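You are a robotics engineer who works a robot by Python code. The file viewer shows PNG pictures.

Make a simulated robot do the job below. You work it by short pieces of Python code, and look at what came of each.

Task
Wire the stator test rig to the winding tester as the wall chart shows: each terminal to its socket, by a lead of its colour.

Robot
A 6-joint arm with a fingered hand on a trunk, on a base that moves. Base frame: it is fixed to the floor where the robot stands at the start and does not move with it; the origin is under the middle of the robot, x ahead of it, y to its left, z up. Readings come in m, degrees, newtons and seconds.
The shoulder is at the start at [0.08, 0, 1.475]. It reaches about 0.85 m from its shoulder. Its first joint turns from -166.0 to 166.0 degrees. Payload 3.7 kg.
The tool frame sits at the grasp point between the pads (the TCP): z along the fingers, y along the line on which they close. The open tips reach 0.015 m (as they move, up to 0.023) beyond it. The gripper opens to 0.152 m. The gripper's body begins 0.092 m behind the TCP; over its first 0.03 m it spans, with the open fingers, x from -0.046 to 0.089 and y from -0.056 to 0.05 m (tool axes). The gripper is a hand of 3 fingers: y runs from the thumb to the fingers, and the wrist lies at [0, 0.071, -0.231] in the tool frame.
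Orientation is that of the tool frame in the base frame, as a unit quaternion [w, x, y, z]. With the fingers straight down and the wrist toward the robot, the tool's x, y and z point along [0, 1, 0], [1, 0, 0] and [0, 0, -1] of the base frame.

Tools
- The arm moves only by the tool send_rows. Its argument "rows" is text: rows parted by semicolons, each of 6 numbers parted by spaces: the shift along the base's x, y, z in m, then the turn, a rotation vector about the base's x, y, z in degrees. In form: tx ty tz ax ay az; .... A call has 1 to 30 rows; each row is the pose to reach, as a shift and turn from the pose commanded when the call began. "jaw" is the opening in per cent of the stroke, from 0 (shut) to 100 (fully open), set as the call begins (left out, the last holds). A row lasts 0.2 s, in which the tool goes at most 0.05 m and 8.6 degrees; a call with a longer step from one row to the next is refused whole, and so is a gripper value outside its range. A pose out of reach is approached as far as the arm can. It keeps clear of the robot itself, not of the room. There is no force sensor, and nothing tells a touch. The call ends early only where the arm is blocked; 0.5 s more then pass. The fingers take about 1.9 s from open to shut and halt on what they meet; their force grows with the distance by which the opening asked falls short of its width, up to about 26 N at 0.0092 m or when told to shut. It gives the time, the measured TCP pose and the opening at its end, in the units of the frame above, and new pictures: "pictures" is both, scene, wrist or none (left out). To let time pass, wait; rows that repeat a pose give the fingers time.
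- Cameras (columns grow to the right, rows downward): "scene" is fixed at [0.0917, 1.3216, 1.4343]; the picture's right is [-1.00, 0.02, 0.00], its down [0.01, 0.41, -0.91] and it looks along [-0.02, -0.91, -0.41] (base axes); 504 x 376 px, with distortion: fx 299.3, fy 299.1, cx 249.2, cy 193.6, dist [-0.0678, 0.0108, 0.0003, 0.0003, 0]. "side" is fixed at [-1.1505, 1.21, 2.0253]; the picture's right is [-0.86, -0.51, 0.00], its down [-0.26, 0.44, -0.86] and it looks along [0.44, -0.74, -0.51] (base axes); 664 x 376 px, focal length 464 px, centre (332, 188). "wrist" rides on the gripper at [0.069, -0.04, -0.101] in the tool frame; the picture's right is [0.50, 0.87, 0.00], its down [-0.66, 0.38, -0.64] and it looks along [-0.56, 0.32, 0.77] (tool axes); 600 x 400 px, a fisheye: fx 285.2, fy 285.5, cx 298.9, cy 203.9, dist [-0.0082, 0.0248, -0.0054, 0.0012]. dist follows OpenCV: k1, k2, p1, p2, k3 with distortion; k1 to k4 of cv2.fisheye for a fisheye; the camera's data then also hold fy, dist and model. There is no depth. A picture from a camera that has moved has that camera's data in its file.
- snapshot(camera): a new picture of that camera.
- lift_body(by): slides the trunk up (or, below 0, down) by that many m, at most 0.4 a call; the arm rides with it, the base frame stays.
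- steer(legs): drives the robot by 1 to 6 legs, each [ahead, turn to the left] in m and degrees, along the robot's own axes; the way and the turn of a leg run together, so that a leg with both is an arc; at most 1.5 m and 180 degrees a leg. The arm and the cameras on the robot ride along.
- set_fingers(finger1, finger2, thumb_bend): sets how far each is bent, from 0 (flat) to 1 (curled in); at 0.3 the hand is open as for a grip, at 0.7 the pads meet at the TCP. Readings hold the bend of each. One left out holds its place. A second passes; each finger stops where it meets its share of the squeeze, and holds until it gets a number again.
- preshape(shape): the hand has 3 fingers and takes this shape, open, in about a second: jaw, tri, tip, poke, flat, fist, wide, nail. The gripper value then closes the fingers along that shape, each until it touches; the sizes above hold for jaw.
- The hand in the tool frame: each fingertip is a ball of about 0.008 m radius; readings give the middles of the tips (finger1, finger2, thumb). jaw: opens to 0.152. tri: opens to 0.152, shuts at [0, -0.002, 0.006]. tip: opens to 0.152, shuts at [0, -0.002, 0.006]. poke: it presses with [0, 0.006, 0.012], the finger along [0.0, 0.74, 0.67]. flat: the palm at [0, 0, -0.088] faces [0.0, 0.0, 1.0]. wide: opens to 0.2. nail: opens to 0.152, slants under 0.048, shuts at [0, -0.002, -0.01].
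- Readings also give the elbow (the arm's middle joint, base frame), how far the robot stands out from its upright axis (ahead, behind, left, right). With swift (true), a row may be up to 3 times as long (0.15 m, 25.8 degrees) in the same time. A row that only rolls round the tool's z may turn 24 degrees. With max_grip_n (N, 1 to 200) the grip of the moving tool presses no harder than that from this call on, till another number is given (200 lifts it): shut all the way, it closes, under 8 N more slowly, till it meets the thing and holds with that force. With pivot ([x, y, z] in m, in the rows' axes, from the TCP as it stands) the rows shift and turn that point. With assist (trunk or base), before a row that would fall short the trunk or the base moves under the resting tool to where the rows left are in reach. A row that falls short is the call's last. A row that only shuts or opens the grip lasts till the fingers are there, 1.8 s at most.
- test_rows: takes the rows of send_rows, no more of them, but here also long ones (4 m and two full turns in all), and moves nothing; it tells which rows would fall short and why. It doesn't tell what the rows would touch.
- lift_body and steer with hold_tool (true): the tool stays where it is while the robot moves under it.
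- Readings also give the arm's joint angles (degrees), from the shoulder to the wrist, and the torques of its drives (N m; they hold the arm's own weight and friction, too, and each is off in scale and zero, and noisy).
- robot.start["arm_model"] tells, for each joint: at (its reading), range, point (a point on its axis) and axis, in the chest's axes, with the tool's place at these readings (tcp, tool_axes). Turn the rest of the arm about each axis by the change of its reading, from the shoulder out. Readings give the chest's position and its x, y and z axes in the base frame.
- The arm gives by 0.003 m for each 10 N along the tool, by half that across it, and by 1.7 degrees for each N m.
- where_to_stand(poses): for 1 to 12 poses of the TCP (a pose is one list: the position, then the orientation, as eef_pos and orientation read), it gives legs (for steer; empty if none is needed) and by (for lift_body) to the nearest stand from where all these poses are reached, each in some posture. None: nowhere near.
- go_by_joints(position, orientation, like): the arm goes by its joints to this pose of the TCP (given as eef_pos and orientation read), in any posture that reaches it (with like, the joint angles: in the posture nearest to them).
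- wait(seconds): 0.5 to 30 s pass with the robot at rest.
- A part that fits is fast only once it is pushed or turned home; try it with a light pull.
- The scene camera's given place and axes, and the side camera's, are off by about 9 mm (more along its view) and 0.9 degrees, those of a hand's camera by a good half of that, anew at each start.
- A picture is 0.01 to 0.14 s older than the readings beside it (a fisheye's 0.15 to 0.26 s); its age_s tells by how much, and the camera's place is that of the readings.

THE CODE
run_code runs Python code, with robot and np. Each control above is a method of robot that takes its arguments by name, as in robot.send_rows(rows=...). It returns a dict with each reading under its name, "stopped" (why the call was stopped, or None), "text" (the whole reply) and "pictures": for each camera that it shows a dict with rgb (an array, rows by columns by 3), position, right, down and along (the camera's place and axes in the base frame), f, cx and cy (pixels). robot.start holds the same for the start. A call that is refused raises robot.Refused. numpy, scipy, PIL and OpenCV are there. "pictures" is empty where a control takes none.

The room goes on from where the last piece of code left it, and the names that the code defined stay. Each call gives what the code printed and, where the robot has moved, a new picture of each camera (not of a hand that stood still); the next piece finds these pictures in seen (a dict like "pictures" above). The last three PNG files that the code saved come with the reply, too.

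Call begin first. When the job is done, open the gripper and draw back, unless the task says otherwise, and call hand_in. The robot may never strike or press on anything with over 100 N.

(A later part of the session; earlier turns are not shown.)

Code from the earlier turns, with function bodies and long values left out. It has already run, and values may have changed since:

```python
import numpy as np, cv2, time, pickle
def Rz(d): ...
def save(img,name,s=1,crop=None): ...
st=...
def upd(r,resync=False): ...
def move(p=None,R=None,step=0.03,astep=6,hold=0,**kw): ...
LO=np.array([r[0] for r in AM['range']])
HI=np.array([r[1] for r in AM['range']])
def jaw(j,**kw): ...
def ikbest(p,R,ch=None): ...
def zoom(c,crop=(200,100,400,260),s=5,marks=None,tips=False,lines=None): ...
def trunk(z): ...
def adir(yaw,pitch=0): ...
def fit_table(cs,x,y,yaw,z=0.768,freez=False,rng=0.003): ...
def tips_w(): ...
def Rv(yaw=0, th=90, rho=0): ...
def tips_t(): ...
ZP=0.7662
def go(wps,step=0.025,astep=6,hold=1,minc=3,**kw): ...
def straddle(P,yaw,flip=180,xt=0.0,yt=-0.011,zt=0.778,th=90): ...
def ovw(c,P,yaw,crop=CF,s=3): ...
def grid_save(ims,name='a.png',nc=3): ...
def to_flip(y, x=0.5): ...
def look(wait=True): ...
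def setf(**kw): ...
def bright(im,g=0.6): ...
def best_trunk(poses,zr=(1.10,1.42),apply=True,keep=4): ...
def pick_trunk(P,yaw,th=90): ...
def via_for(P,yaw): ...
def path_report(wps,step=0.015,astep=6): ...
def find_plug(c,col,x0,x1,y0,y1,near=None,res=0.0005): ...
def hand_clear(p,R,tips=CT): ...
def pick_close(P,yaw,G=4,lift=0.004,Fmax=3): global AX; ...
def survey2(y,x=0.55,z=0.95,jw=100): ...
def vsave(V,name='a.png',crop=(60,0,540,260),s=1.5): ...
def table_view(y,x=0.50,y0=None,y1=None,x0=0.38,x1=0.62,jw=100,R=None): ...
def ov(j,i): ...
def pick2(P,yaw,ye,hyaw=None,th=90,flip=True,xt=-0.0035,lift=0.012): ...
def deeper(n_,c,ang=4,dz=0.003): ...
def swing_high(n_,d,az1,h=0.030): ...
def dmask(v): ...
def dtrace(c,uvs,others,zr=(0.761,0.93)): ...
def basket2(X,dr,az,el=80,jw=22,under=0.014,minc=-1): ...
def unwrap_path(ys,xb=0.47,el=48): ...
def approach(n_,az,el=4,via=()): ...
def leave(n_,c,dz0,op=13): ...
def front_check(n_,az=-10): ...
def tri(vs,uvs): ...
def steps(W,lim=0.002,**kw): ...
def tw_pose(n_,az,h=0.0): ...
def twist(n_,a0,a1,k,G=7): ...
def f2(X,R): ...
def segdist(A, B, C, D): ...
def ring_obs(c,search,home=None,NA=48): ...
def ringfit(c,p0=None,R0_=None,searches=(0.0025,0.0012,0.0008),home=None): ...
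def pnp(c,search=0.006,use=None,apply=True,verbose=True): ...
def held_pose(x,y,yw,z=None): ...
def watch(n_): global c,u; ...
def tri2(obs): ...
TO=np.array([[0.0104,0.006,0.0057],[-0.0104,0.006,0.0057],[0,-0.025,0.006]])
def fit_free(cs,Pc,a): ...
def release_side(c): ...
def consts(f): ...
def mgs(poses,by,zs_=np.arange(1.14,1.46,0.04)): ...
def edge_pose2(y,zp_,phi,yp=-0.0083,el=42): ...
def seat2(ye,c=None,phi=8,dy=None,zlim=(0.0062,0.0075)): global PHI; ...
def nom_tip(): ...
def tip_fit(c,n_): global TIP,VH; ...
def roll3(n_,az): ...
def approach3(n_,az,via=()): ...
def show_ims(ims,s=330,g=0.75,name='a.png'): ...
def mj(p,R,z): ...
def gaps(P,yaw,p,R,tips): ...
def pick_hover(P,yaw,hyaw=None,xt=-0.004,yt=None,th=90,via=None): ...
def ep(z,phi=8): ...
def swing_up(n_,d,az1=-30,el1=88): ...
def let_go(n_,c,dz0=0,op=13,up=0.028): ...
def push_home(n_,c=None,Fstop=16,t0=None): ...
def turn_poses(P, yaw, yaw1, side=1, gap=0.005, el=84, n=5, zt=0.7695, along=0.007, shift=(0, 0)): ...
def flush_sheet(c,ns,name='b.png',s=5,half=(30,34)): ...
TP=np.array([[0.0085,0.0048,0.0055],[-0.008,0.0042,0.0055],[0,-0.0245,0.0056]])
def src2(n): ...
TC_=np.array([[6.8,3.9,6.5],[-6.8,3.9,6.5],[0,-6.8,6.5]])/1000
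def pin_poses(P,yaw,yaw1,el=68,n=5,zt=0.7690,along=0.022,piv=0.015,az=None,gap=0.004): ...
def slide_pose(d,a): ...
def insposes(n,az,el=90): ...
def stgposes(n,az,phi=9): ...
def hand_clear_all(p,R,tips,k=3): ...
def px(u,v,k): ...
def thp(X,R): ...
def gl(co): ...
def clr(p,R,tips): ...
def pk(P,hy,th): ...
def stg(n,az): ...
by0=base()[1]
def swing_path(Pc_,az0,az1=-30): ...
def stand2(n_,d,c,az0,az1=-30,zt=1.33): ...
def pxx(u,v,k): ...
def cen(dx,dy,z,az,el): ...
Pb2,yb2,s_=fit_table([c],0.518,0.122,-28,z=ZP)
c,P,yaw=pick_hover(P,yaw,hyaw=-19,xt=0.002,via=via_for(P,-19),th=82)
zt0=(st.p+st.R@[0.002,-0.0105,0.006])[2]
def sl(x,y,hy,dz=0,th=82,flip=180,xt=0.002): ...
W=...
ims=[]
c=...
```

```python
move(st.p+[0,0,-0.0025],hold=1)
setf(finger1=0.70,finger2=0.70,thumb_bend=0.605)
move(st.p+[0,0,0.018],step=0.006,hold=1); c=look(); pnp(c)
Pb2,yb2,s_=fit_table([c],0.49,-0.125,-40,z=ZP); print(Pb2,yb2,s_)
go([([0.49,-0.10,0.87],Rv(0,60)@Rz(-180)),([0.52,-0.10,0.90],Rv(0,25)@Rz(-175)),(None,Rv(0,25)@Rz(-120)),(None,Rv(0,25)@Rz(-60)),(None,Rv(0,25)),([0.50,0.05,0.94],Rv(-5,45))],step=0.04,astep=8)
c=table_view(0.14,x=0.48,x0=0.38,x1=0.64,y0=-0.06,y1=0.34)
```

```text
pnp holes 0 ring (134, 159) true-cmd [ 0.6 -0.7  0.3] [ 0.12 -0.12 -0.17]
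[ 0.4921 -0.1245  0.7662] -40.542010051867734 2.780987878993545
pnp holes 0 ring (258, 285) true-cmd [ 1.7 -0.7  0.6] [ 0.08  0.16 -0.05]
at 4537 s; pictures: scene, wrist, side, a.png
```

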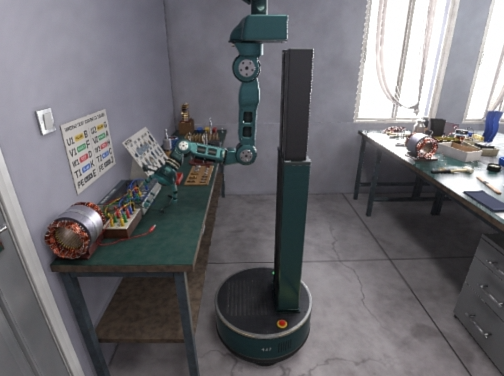

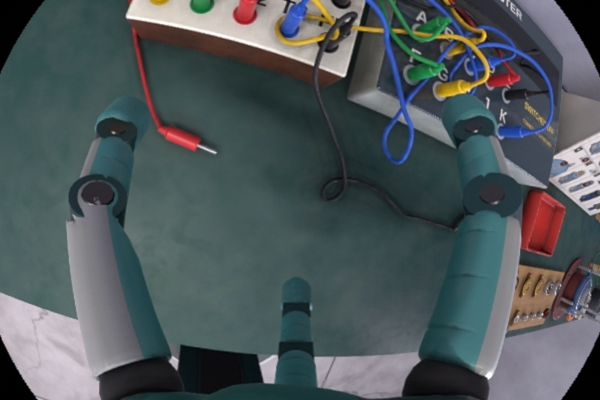

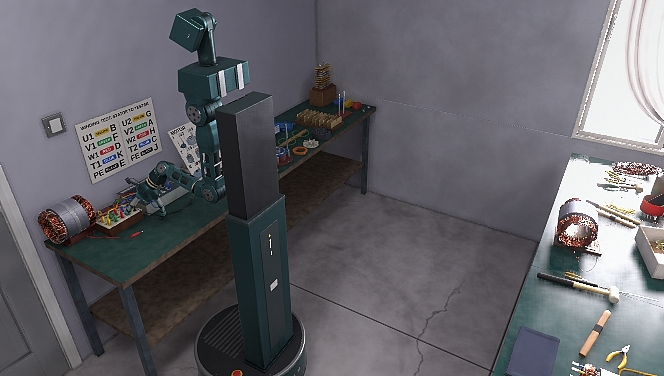

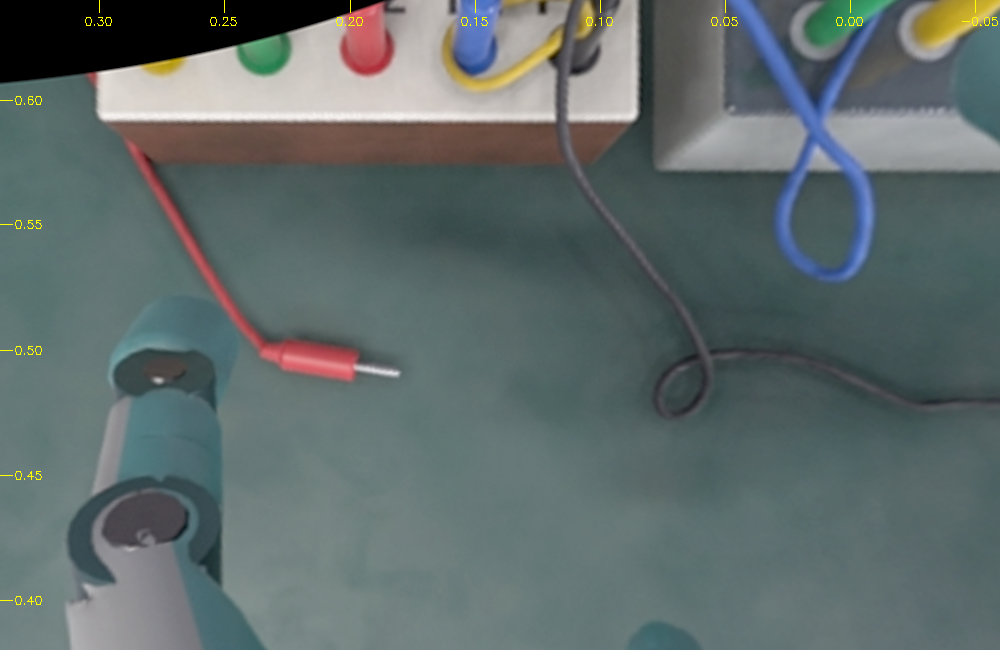

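```python
Pr2,yr2=find_plug(c,'red',0.46,0.54,0.17,0.25)
if abs(yr2+94)>90: Pr2,yr2,s_=fit_table([c],Pr2[0],Pr2[1],yr2-180,z=ZP)
def pin_left(P,yaw,yaw1,az=-30,el=86,n=5,zt=0.7690,rad=0.044,piv=0.021,gap=0.005):
    Q=P[:2]-adir(yaw)[:2]*piv; W=[]
    for k,f in enumerate([0]+list(np.linspace(0,1,n))):
        ps=yaw+(yaw1-yaw)*f; a=adir(ps)[:2]; nl=np.array([-a[1],a[0]])
        X=Q+a*rad-nl*(0.0100+(gap if k==0 else 0)); R=Rv(az,el)
        p=np.r_[X,zt]-R@TC_[2]; p[2]+=zt-(p+TC_@R.T)[:,2].min(); W.append((p,R))
    return W
W=pin_left(Pr2,yr2,-44); jaw(0,max_grip_n=5)
for p_,R_ in W: print(p_.round(3),hand_clear(p_,R_,TC_),(p_+TC_@R_.T)[:,2].round(4))
print(best_trunk([(W[0][0]+[0,0,0.04],W[0][1])]+W+[(st.p,st.R)],zr=(1.1,1.46)))
path_report([(W[0][0]+[-0.005,0,0.04],W[0][1])]+W)
for Pq,yq in (([0.51,0.22,0.766],-52),([0.43,0.19,0.766],-50),([0.415,0.09,0.766],-45),([0.42,0.01,0.766],-40),([0.44,-0.02,0.766],-33)):
    print(Pq,[(th,mgs([straddle(np.array(Pq),yq,flip=0,xt=0.0,yt=-0.0105,zt=z,th=th) for z in (0.78,0.765)],by0)) for th in (88,80)],mgs(pk(Pq,yq,86),by0))
```

```text
found [0.4961 0.2127 0.7662] yaw -99.8 scores 0.36 3.53
[0.474 0.187 0.776] (10.6, 'dist1', 'table') [0.7699 0.769  0.7695]
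[0.479 0.186 0.776] (10.6, 'dist1', 'table') [0.7699 0.769  0.7695]
[0.489 0.183 0.776] (10.6, 'dist1', 'table') [0.7699 0.769  0.7695]
[0.5   0.183 0.776] (10.6, 'dist1', 'table') [0.7699 0.769  0.7695]
[0.511 0.185 0.776] (10.6, 'dist1', 'table') [0.7699 0.769  0.7695]
[0.521 0.19  0.776] (10.6, 'dist1', 'table') [0.7699 0.769  0.7695]
trunk 1.40 margin 38 (now 1.40: 39)
37.97584655420684
margins [41, 48, 52, 56, 59] jump 6 (11.3, 'dist1', 'table')
[0.51, 0.22, 0.766] [(88, '28@1.46'), (80, '19@1.46')] -13@1.30
[0.43, 0.19, 0.766] [(88, '33@1.46'), (80, '22@1.46')] 0@1.42
[0.415, 0.09, 0.766] [(88, '59@1.46'), (80, '60@1.46')] 8@1.46
[0.42, 0.01, 0.766] [(88, '49@1.46'), (80, '56@1.46')] 14@1.46
[0.44, -0.02, 0.766] [(88, '39@1.46'), (80, '48@1.46')] 20@1.46
at 4543 s; pictures: scene, wrist, side
```

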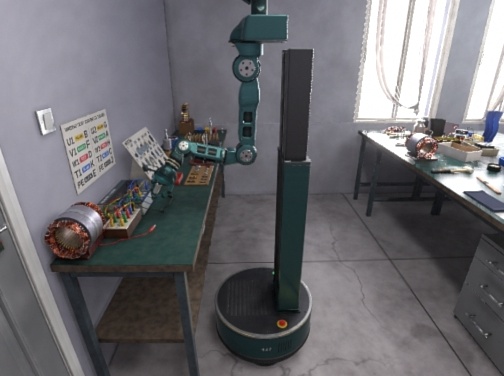

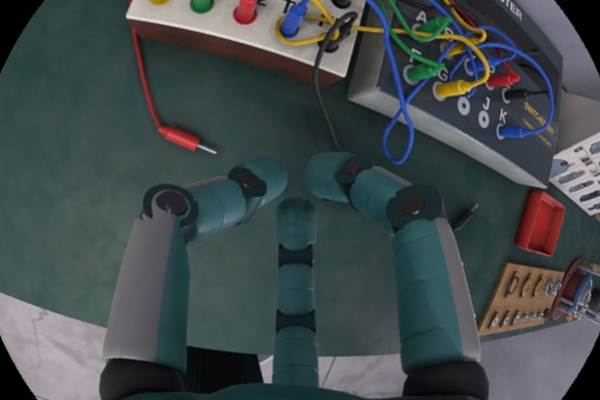

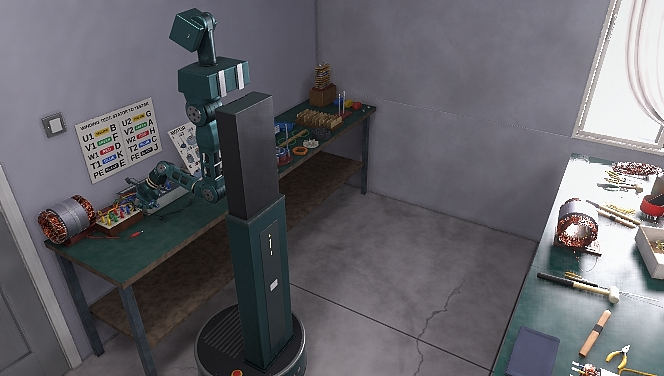

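```python
upd(robot.wait(seconds=1.0)); print(tips_t())
go([(W[0][0]+[-0.005,0,0.05],W[0][1]),(W[0][0]+[0,0,0.02],W[0][1])],step=0.03,minc=0); c=look(); pnp(c); dev=c['fp']-c['cp']
ims=[]
for p_,R_ in W:
    go([(p_-dev,R_)],step=0.005,minc=-1); ims.append(bright(zoom(look(),(160,70,400,280),1.3),0.7))
move(st.p+[-0.006,-0.005,0],step=0.006); move(st.p+[-0.005,0,0.04],step=0.01); grid_save(ims,'b.png',nc=3)
c=table_view(0.21,x=0.48,x0=0.42,x1=0.64)
```

```text
[[7.3, 4.2, 5.3], [-5.8, 4.1, 7.2], [0.0, -6.9, 6.4]]
pnp holes 0 ring None true-cmd [0.  0.3 0.2] [-0.25 -0.09 -0.  ]
pnp holes 0 ring (233, 259) true-cmd [ 0.3  0.2 -0.2] [ 0.12 -0.31 -0.12]
at 4561 s; pictures: scene, wrist, side, b.png, a.png
```

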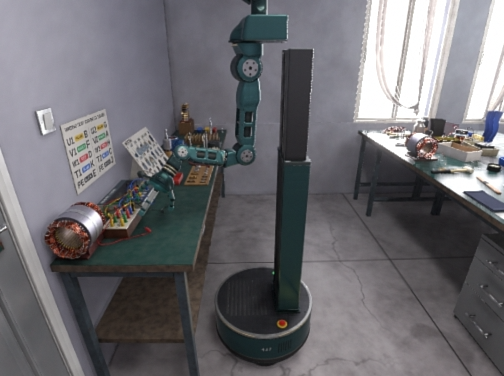

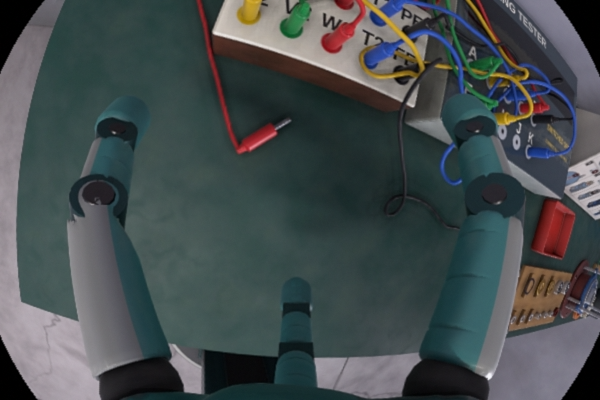

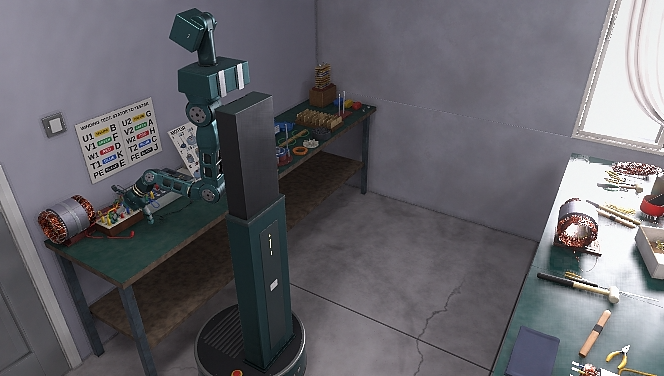

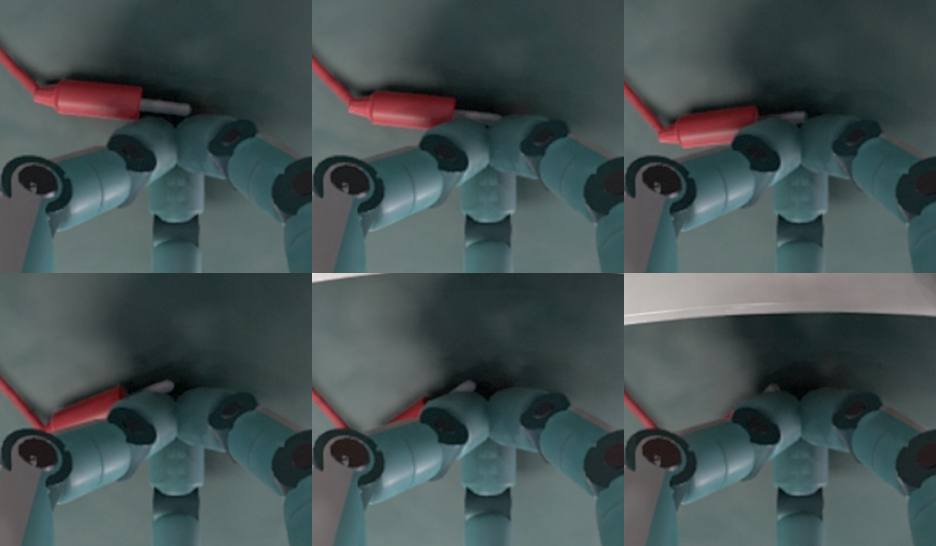

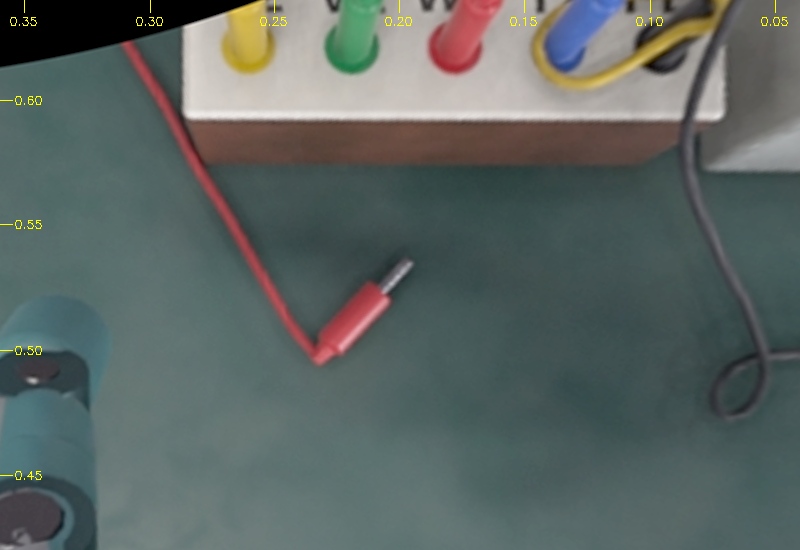

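```python
P,yaw=find_plug(c,'red',0.47,0.56,0.17,0.26)
if abs(yaw+44)>90: P,yaw,s_=fit_table([c],P[0],P[1],yaw-180,z=ZP)
def hover0(P,yaw,xt=-0.001,yt=-0.0105,th=88):
    setf(finger1=0.70,finger2=0.70,thumb_bend=0.605)
    p,R=straddle(P,yaw,flip=0,xt=xt,yt=yt,zt=0.783,th=th); print(hand_clear_all(p-[0,0,0.013],R,TO,k=2))
    go([(p+[-0.01,0,0.05],R),(p+[0,0,0.02],R)],step=0.03,astep=7,minc=0); go([(p,R)],step=0.01,minc=-4)
    c=look(); pnp(c); P,yaw,s_=fit_table([c],P[0],P[1],yaw,z=P[2],rng=0.003); print('plug',P,'yaw %.1f score %.2f'%(yaw,s_))
    p,R=straddle(P,yaw,flip=0,xt=xt,yt=yt,zt=0.783,th=th); dev=c['fp']-c['cp']
    if 'obs' not in c or len(c['obs'])<4: dev[2]=0
    move(p-dev,R,hold=1); st.dz=dev[2]; return c,P,yaw
jaw(20); trunk(1.43)
c,P,yaw=hover0(P,yaw); save(bright(ovw(c,P,yaw),0.7),'a.png')
```

```text
found [0.5123 0.2189 0.7662] yaw -44.9 scores 0.37 3.74
[('table', 11.8, 'dist1'), ('plug', 13.7, 'cam')]
pnp holes 0 ring (28, 28) true-cmd [ 0.6 -0.6  0.5] [0.1  0.34 0.07]
plug [0.5128 0.2189 0.7662] yaw -42.5 score 3.02
at 4572 s; pictures: scene, wrist, side, a.png
```

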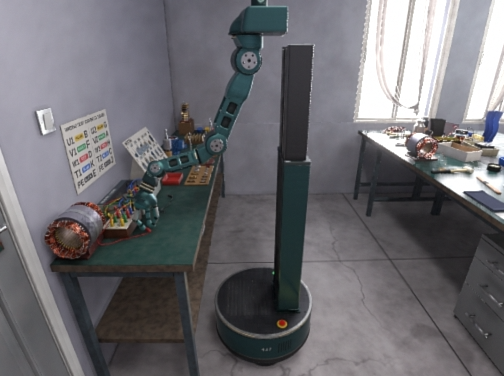

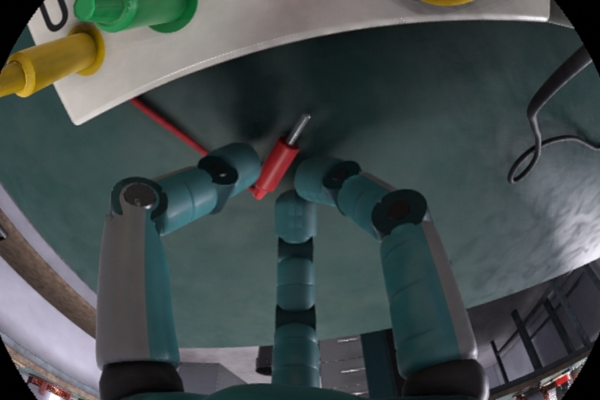

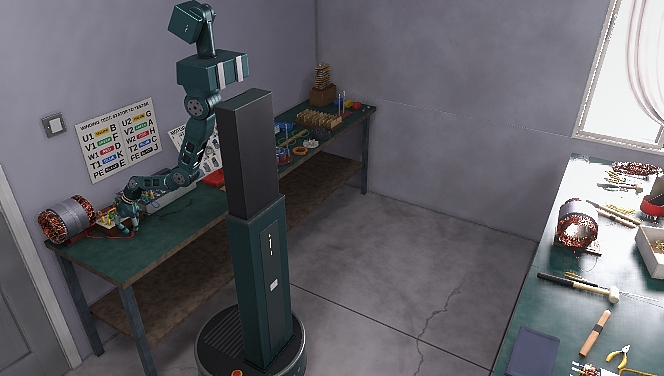

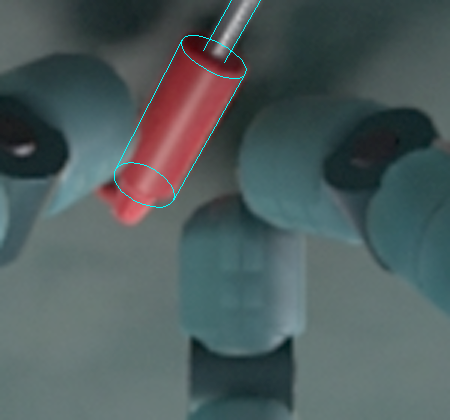

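```python
c,ims,held=pick_close(P,yaw,lift=0.002)
grid_save([bright(cv2.resize(i,(330,308)),0.7) for i in ims],nc=3)
zt0=(st.p+st.R@[-0.001,-0.0105,0.006])[2]; print(zt0)
kw=dict(th=88,flip=0,xt=-0.001)
W=[sl(0.47,0.22,-44,0.002,**kw),sl(0.425,0.19,-46,0.003,**kw),sl(0.405,0.13,-46,0.003,**kw),sl(0.403,0.06,-44,0.003,**kw),sl(0.415,0.0,-40,0.003,**kw),sl(0.435,-0.03,-35,0.0,**kw)]
path_report(W)
```

```text
down at 0.7655 [0.7702 0.77   0.77  ] [-1.1 -0.7  7.2]
plug [0.5116 0.2182 0.7662] yaw -43.1 score 3.10 tool [-1.2 -9.7  9.6]
[[5.7, 2.8, 6.8], [-5.9, 3.5, 6.9], [0.2, -20.2, 4.6]]
[[5.7, 2.8, 6.8], [-5.9, 3.5, 6.9], [0.2, -20.2, 4.6]]
HELD
0.7699651005032974
margins [42, 36, 36, 44, 53, 54, 48, 43, 40] jump 4 (10.7, 'dist1', 'table')
at 4582 s; pictures: scene, wrist, side, a.png
```

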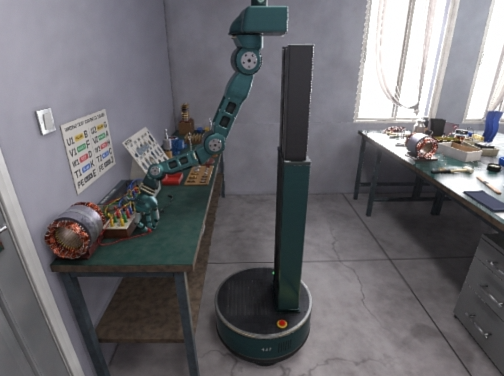

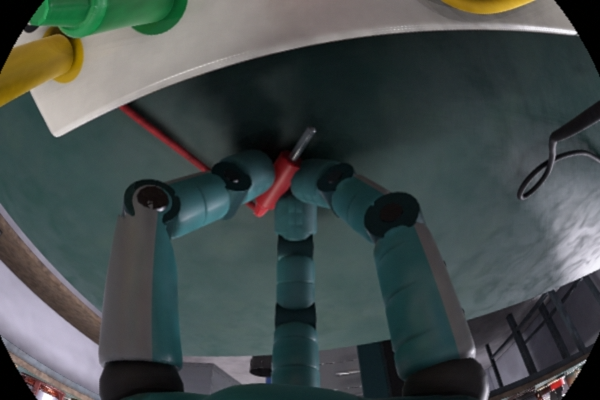

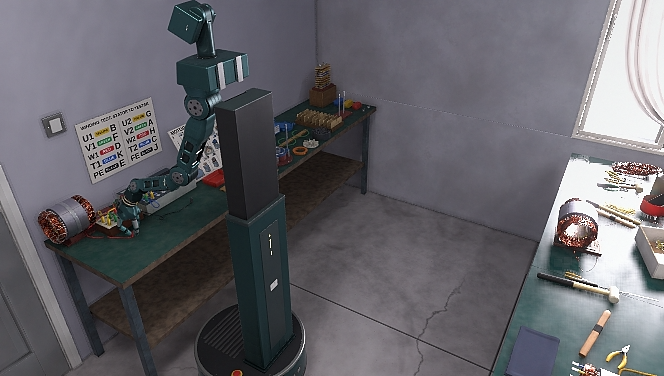

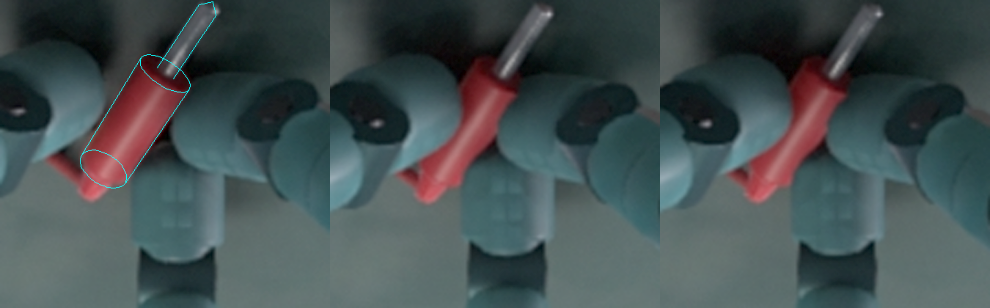

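```python
ims=[]
for w in W:
    go([(w[0]+[0,0,0.002],w[1])],step=0.008,astep=4,minc=0); c=look(); ims.append(cv2.resize(bright(c['rgb'],0.7),(450,300))); dd=(np.array(st.r['eef_pos'])-st.p)*1000; print(np.round(w[0],3),dd.round(1),tips_t())
    if c['tips'][2,1]>-0.0165 or np.linalg.norm(dd)>3.5: print('STOP'); break
grid_save(ims,nc=3)
```

```text
[0.463 0.212 0.778] [ 0.1 -1.4  1.2] [[5.7, 2.8, 6.8], [-5.9, 3.5, 6.9], [0.2, -20.2, 4.6]]
[0.418 0.182 0.779] [ 0.3 -1.5  1.8] [[5.7, 2.8, 6.8], [-5.9, 3.5, 6.9], [0.2, -20.2, 4.6]]
[0.398 0.122 0.779] [0.1 0.2 1.3] [[5.7, 2.8, 6.8], [-5.9, 3.5, 6.9], [0.2, -20.2, 4.6]]
[0.396 0.052 0.779] [-0.7 -1.3  2.7] [[5.7, 2.8, 6.8], [-5.9, 3.5, 6.9], [0.2, -20.2, 4.6]]
[ 0.409 -0.009  0.779] [-0.5 -1.   1.4] [[5.7, 2.8, 6.8], [-5.9, 3.5, 6.9], [-0.5, -18.2, 5.2]]
[ 0.43  -0.039  0.776] [ 0.9 -1.6  0.7] [[6.0, 2.9, 6.9], [-6.1, 3.2, 7.0], [0.5, -8.7, 8.0]]
STOP
at 4596 s; pictures: scene, wrist, side, a.png
```

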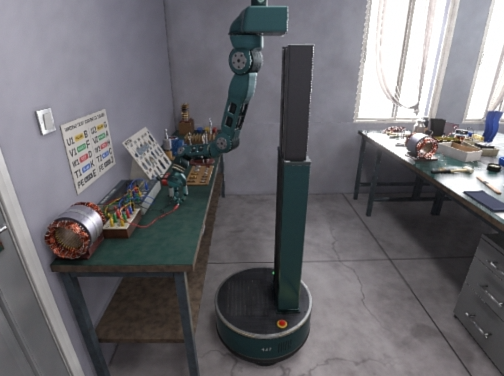

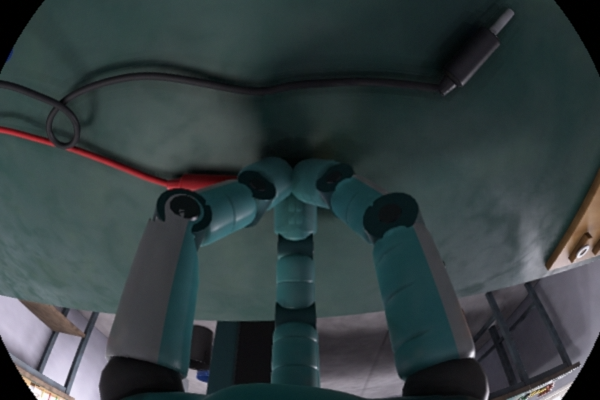

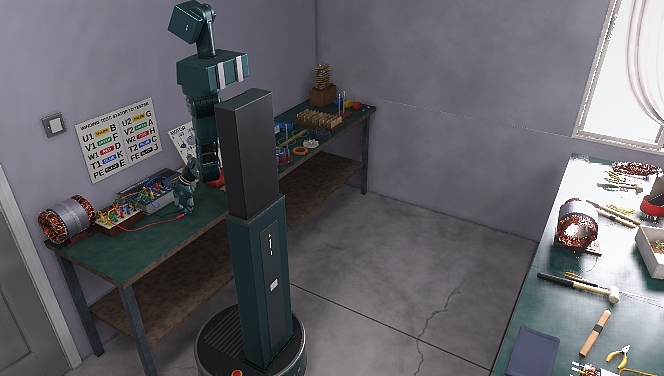

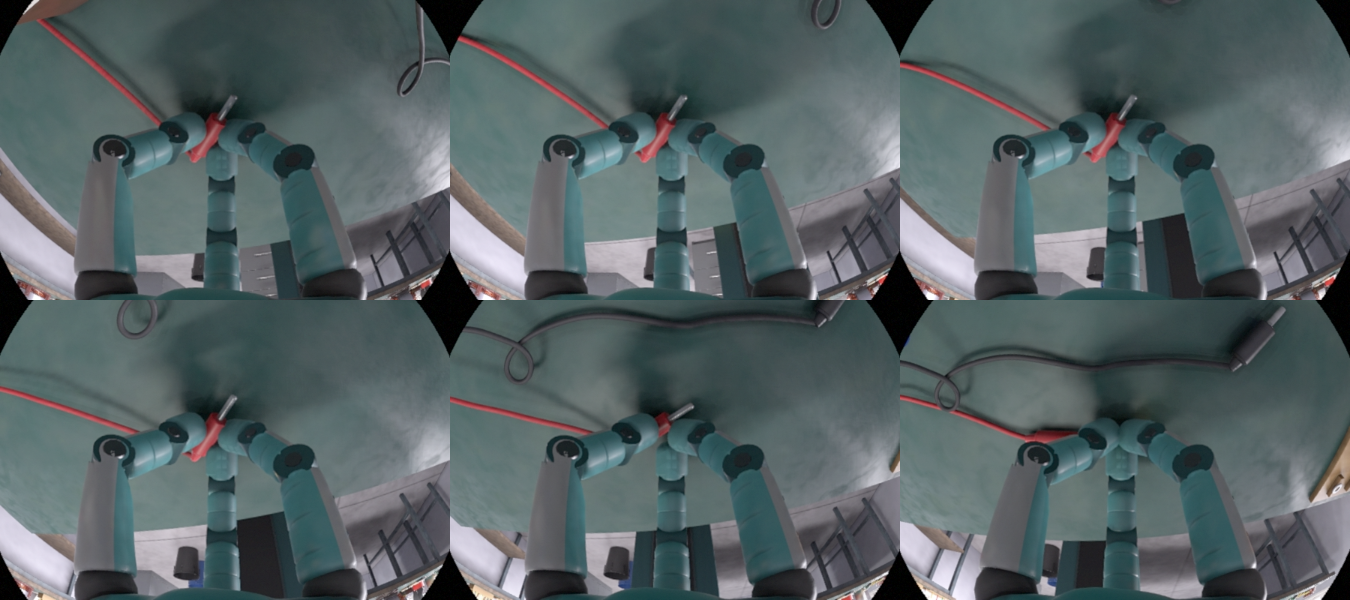

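```python
move(st.p+[0,0,0.03],step=0.01); go([([0.45,0.0,0.88],Rv(-20,70)),([0.49,0.12,0.95],Rv(-5,45))],step=0.03)
trunk(1.36)
V=survey2(0.20,x=0.50,z=0.95); vsave(V,crop=(60,0,540,300),s=1.5)
```

```text
at 4608 s; pictures: scene, wrist, side, a.png
```

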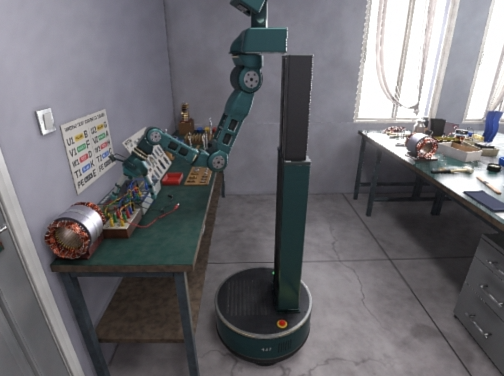

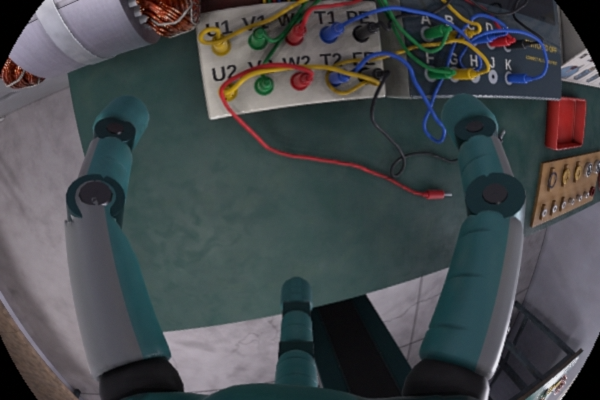

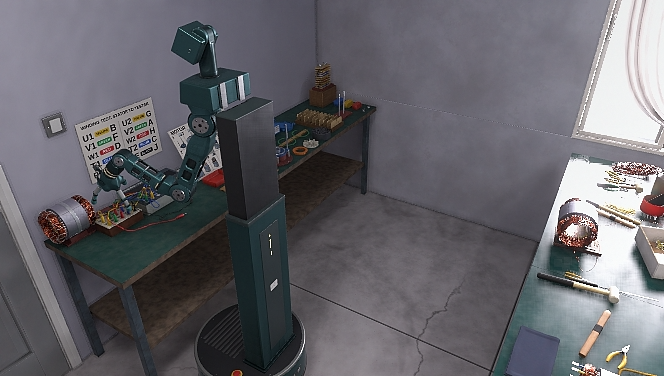

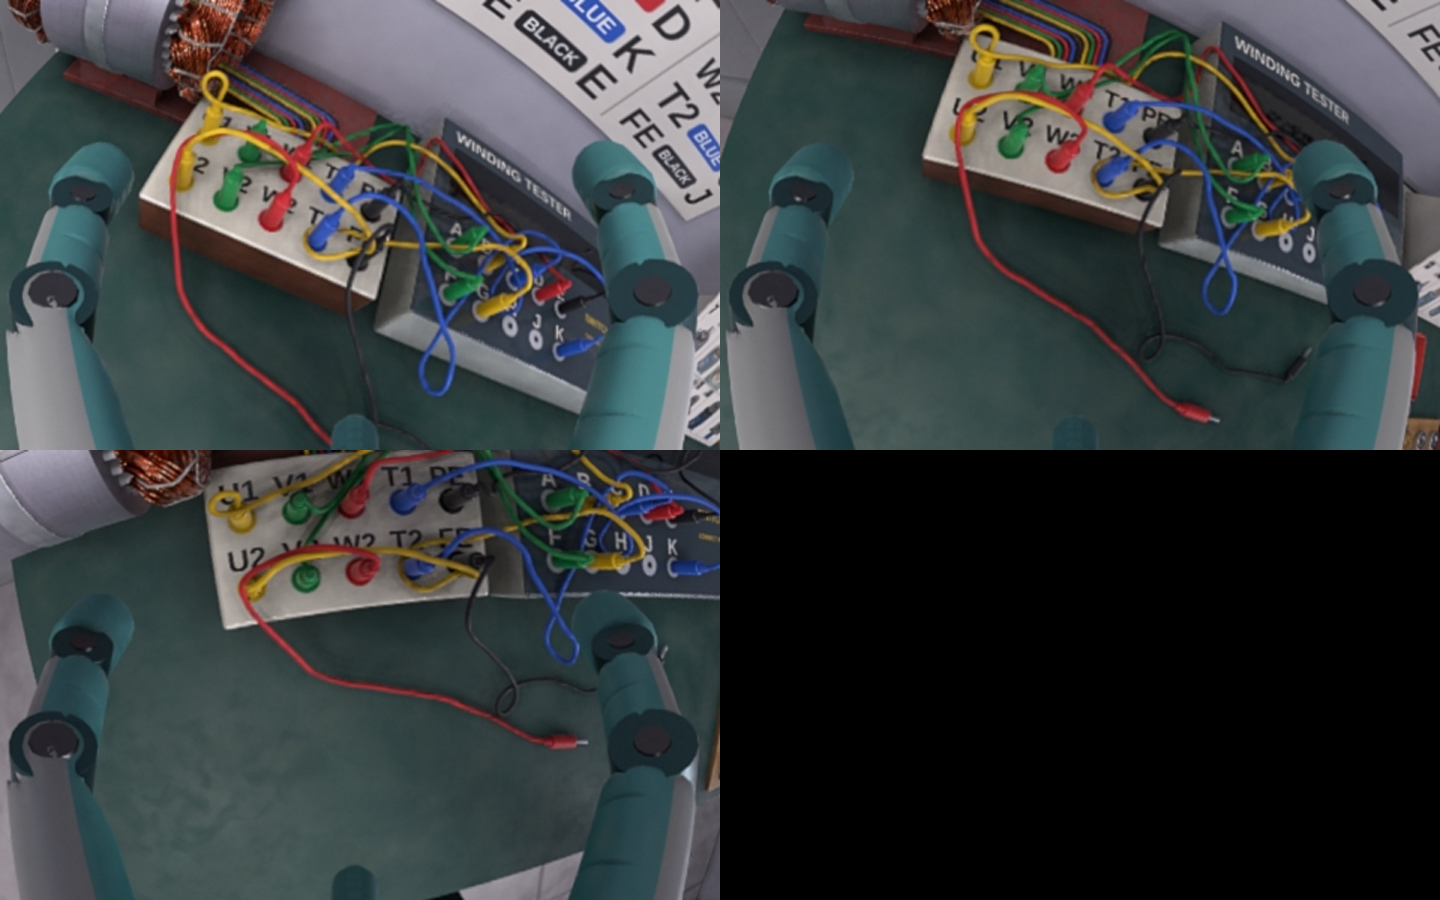

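```python
trunk(1.42)
go([([0.49,0.10,0.95],Rv(-10,58))],step=0.03)
c=table_view(0.03,x=0.45,x0=0.34,x1=0.58,y0=-0.16,y1=0.20,R=Rv(-15,66))
Pr2,yr2=find_plug(c,'red',0.38,0.47,-0.04,0.07)
```

```text
pnp holes 0 ring (67, 67) true-cmd [0.1 0.3 1.5] [-0.09 -0.38  0.18]
found [0.4329 0.0033 0.7662] yaw -100.2 scores 0.37 3.28
at 4613 s; pictures: scene, wrist, side, a.png
```

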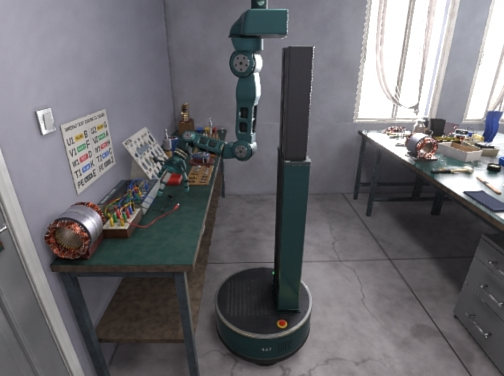

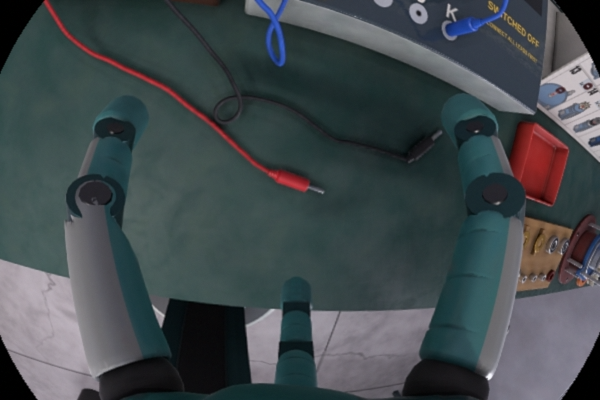

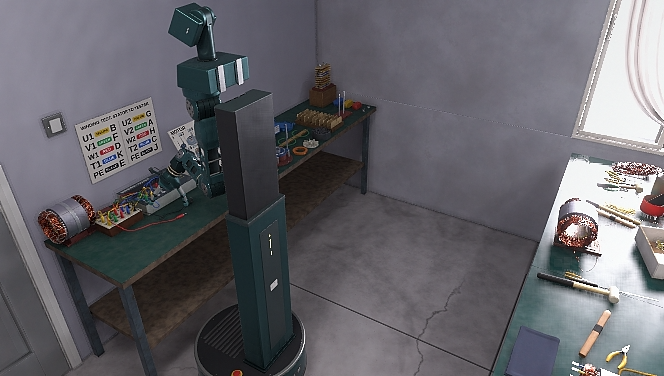

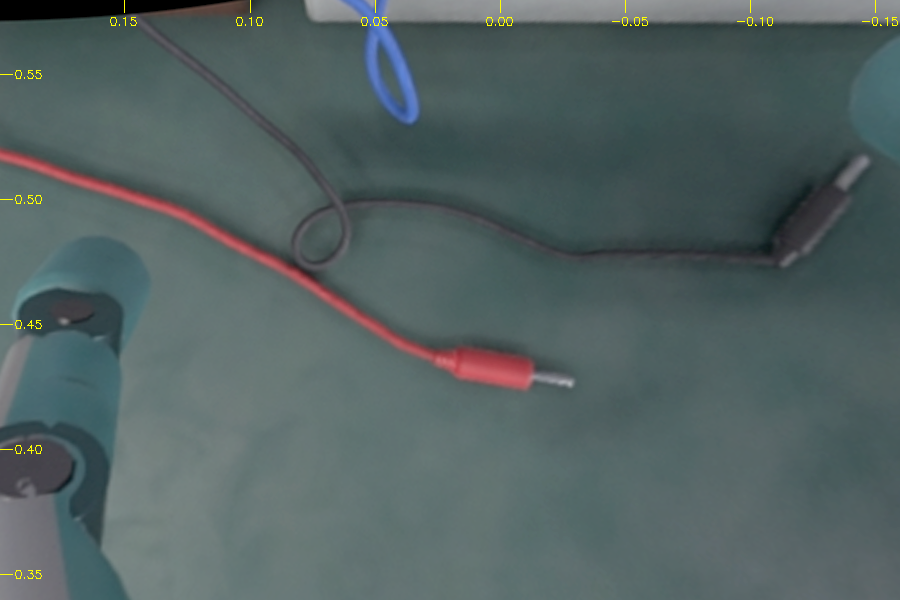

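```python
print([(yq,mgs(pk([0.453,0.012,0.766],yq,th),by0)) for yq in (-45,-40,-35,-30) for th in (86,)])
jaw(0,max_grip_n=5); upd(robot.wait(seconds=1.0))
W=pin_left(Pr2,yr2,-37,n=6); path_report([(W[0][0]+[-0.005,0,0.04],W[0][1])]+W)
go([(W[0][0]+[0.005,0,0.06],W[0][1]),(W[0][0]+[0,0,0.02],W[0][1])],step=0.03,minc=0)
ims=[]
for p_,R_ in W:
    go([(p_-[0,0,0.0007],R_)],step=0.005,minc=-1); ims.append(bright(zoom(look(),(160,70,400,280),1.2),0.7))
move(st.p+[-0.005,-0.006,0],step=0.006); move(st.p+[0,0,0.04],step=0.01); grid_save(ims,'b.png',nc=4)
c=table_view(0.03,x=0.45,x0=0.38,x1=0.58,y0=-0.16,y1=0.16,R=Rv(-15,66))
Pr2,yr2=find_plug(c,'red',0.41,0.50,-0.04,0.07)
```

```text
[(-45, '6@1.42'), (-40, '8@1.42'), (-35, '10@1.42'), (-30, '12@1.42')]
margins [30, 29, 28, 36, 38, 41] jump 4 (10.1, 'dist1', 'table')
pnp holes 0 ring (63, 63) true-cmd [0.8 0.5 0.1] [-0.29  0.26 -0.05]
found [0.4661 0.0139 0.7662] yaw -84.9 scores 0.40 3.49
at 4635 s; pictures: scene, wrist, side, b.png, a.png
```

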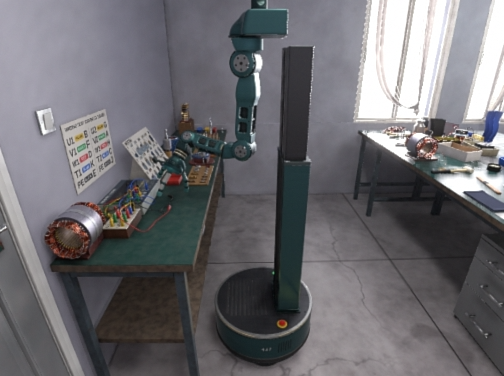

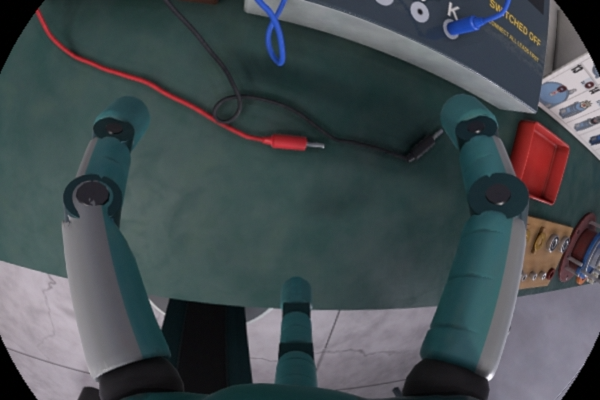

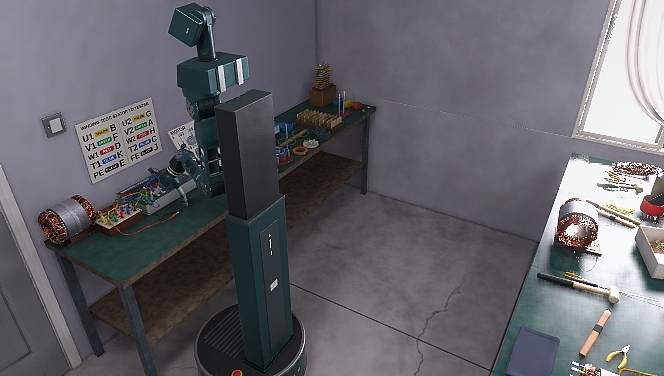

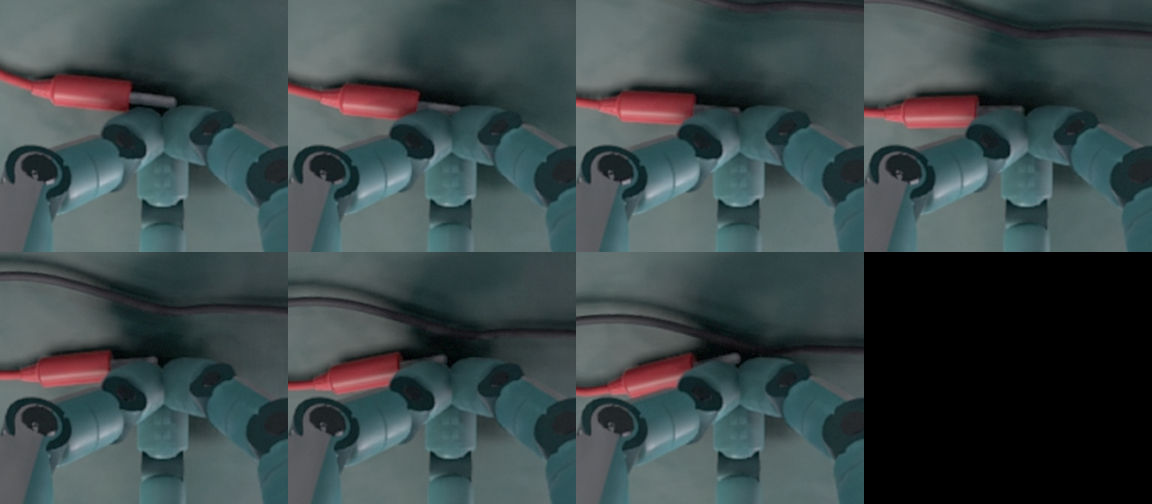

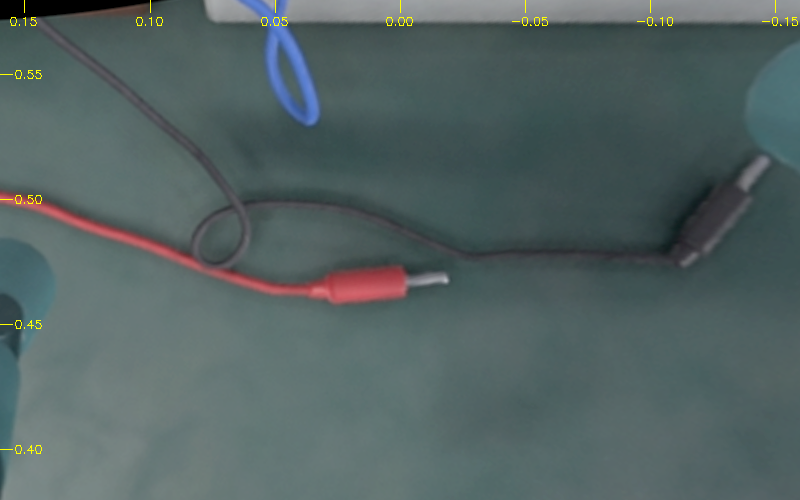

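```python
P,yaw=Pr2,yr2
for hy in (-85,-80,-75,-70,-50,-33):
    for th in (88,80):
        p_,R_=straddle(P,hy,flip=0,xt=-0.001,yt=-0.0105,zt=0.77,th=th); q,m=ikbest(p_,R_); print(hy,th,round(m),None if q is None else np.round(q),gaps(P,yaw,p_,R_,TP))
print(LO,HI)
```

```text
-85 88 16 [ 13.   4.   0.  78.  14. -43. 156.] [np.float64(1.3), np.float64(0.7), np.float64(-0.0)]
-85 80 6 [  7.   2.   0.  79.  -1. -40. 166.] [np.float64(1.3), np.float64(0.7), np.float64(-0.0)]
-80 88 25 [ 14.   4.   0.  77.  19. -45. 147.] [np.float64(0.4), np.float64(1.2), np.float64(0.0)]
-80 80 16 [  8.   2.   0.  79.   6. -40. 156.] [np.float64(0.4), np.float64(1.2), np.float64(0.0)]
-75 88 33 [ 15.   4.   0.  77.  24. -47. 139.] [np.float64(-0.6), np.float64(1.7), np.float64(-0.0)]
-75 80 26 [ 10.   2.   0.  79.  12. -41. 146.] [np.float64(-0.5), np.float64(1.7), np.float64(-0.1)]
-70 88 41 [ 16.   5.   0.  76.  28. -49. 131.] [np.float64(-1.7), np.float64(2.0), np.float64(-0.2)]
-70 80 35 [ 11.   2.   0.  79.  18. -43. 137.] [np.float64(-1.6), np.float64(2.0), np.float64(-0.2)]
-50 88 54 [ 20.   8.   0.  72.  38. -61. 107.] [np.float64(-6.6), np.float64(2.1), np.float64(-2.0)]
-50 80 61 [ 17.   4.   0.  77.  35. -54. 106.] [np.float64(-6.5), np.float64(2.0), np.float64(-2.0)]
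-33 88 43 [ 22.  13.   0.  66.  41. -72.  90.] [np.float64(-10.1), np.float64(0.6), np.float64(-4.6)]
-33 80 49 [ 20.   7.   0.  73.  41. -66.  87.] [np.float64(-10.1), np.float64(0.6), np.float64(-4.6)]
[-164.  -66.    0.    2. -164. -115. -172.] [164. 124.   0. 147. 164.  55. 172.]
at 4635 s; pictures: none, as the robot has not moved
```

```python
jaw(20)
def hover0(P,yaw,xt=-0.001,yt=-0.0105,th=88,dh=0):
    setf(finger1=0.70,finger2=0.70,thumb_bend=0.605)
    p,R=straddle(P,yaw+dh,flip=0,xt=xt,yt=yt,zt=0.783,th=th); print(hand_clear_all(p-[0,0,0.013],R,TO,k=2))
    go([(p+[0,0,0.06],Rv(-45,80)),(p+[0,0,0.025],R)],step=0.03,astep=7,minc=0); go([(p,R)],step=0.01,minc=-4)
    c=look(); pnp(c); P,yaw,s_=fit_table([c],P[0],P[1],yaw,z=P[2],rng=0.003); print('plug',P,'yaw %.1f score %.2f'%(yaw,s_))
    p,R=straddle(P,yaw+dh,flip=0,xt=xt,yt=yt,zt=0.783,th=th); dev=c['fp']-c['cp']
    if 'obs' not in c or len(c['obs'])<4: dev[2]=0
    move(p-dev,R,hold=1); st.dz=dev[2]; return c,P,yaw
c,P,yaw=hover0(P,yaw,dh=2); i0=ovw(c,P,yaw)
c,ims,held=pick_close(P,yaw,lift=0.002)
grid_save([bright(cv2.resize(i,(330,308)),0.7) for i in [i0]+ims],nc=4)
zt0=(st.p+st.R@[-0.001,-0.0105,0.006])[2]; print(zt0,tips_w()[:,2])
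```

```text
[('table', 11.8, 'dist1'), ('tester', 54.0, 'kn2')]
pnp holes 0 ring None true-cmd [-0.5 -0.2  0.2] [ 0.05 -0.16 -0.04]
plug [0.4664 0.0136 0.7662] yaw -84.1 score 3.10
down at 0.768 [0.7701 0.7698 0.7697] [-2.8  0.3  6.8]
plug [0.4671 0.0132 0.7662] yaw -84.6 score 3.17 tool [ -0.7 -10.8   8.9]
[[6.2, 4.0, 7.0], [-5.7, 2.4, 6.8], [-0.5, -20.3, 5.4]]
[[6.2, 4.0, 7.0], [-5.7, 2.4, 6.8], [-0.5, -20.3, 5.4]]
HELD
0.7724651005032974 [0.7718 0.7716 0.7732]
at 4654 s; pictures: scene, wrist, side, a.png
```

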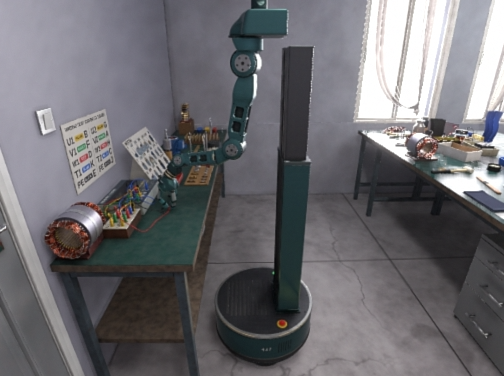

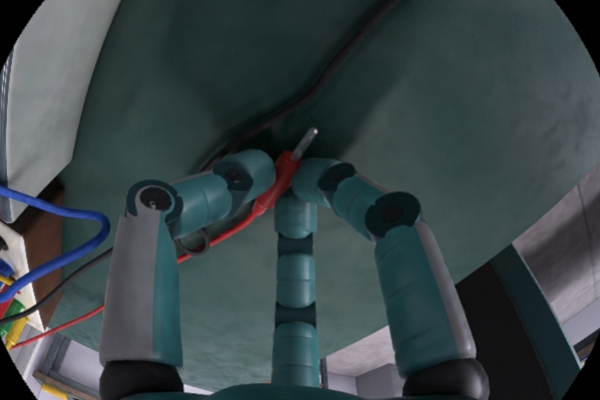

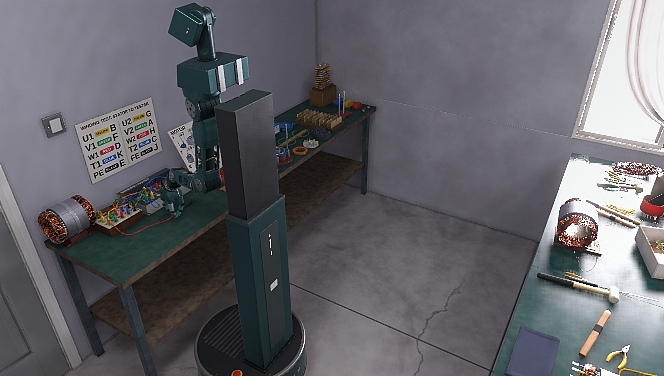

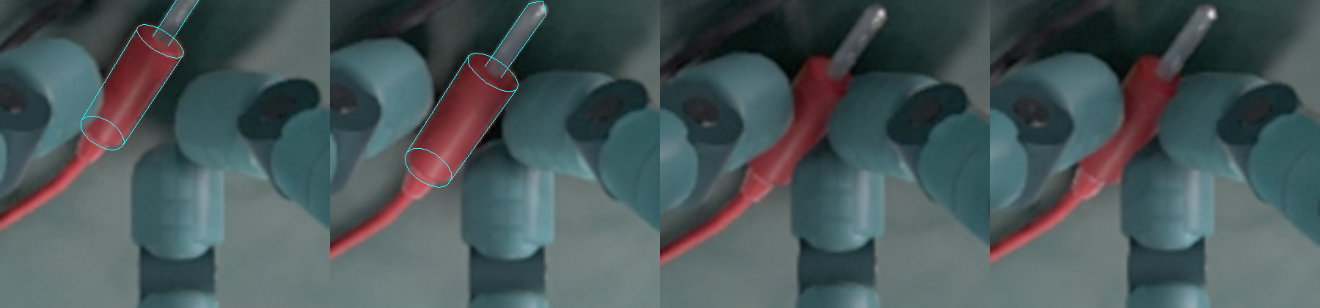

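```python
kw=dict(th=88,flip=0,xt=-0.001)
W=[sl(0.459,0.011,-68,0.001,**kw),sl(0.458,0.012,-48,0.001,**kw),sl(0.461,0.016,-20,0.001,**kw),sl(0.461,0.013,-28,0.0,**kw)]
path_report(W); ims=[]
for w in W:
    go([w],step=0.006,astep=4,minc=0); c=look(); ims.append(bright(zoom(c,(150,70,400,260),1.4),0.7)); print(tips_t())
    if c['tips'][2,1]>-0.0165: print('LOST'); break
move(st.p+[0,0,-0.0028],hold=1)
setf(finger1=0.69,finger2=0.69,thumb_bend=0.605); ims.append(bright(zoom(look(),(150,70,400,260),1.4),0.7))
move(st.p+[0,0,0.03],step=0.006,hold=1); c=look(); ims.append(bright(zoom(c,(150,70,400,260),1.4),0.7)); grid_save(ims,'b.png',nc=3)
c=table_view(0.03,x=0.45,x0=0.38,x1=0.58,y0=-0.16,y1=0.16,R=Rv(-15,66))
Pr2,yr2=find_plug(c,'red',0.41,0.50,-0.04,0.07)
```

```text
margins [29, 50, 51, 41, 37] jump 7 (13.3, 'dist1', 'table')
[[6.2, 4.0, 7.0], [-5.7, 2.4, 6.8], [-0.5, -20.3, 5.4]]
[[6.2, 4.0, 7.0], [-5.7, 2.4, 6.8], [-0.5, -20.3, 5.4]]
[[6.2, 4.0, 7.0], [-5.7, 2.4, 6.8], [0.2, -19.4, 5.7]]
[[6.2, 4.0, 7.0], [-5.7, 2.4, 6.8], [-0.6, -17.9, 4.4]]
pnp holes 0 ring (61, 61) true-cmd [-1.1  0.2  0.4] [ 0.2   0.28 -0.03]
found [0.4618 0.0166 0.7662] yaw -79.0 scores 0.39 3.29
at 4669 s; pictures: scene, wrist, side, b.png, a.png
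```

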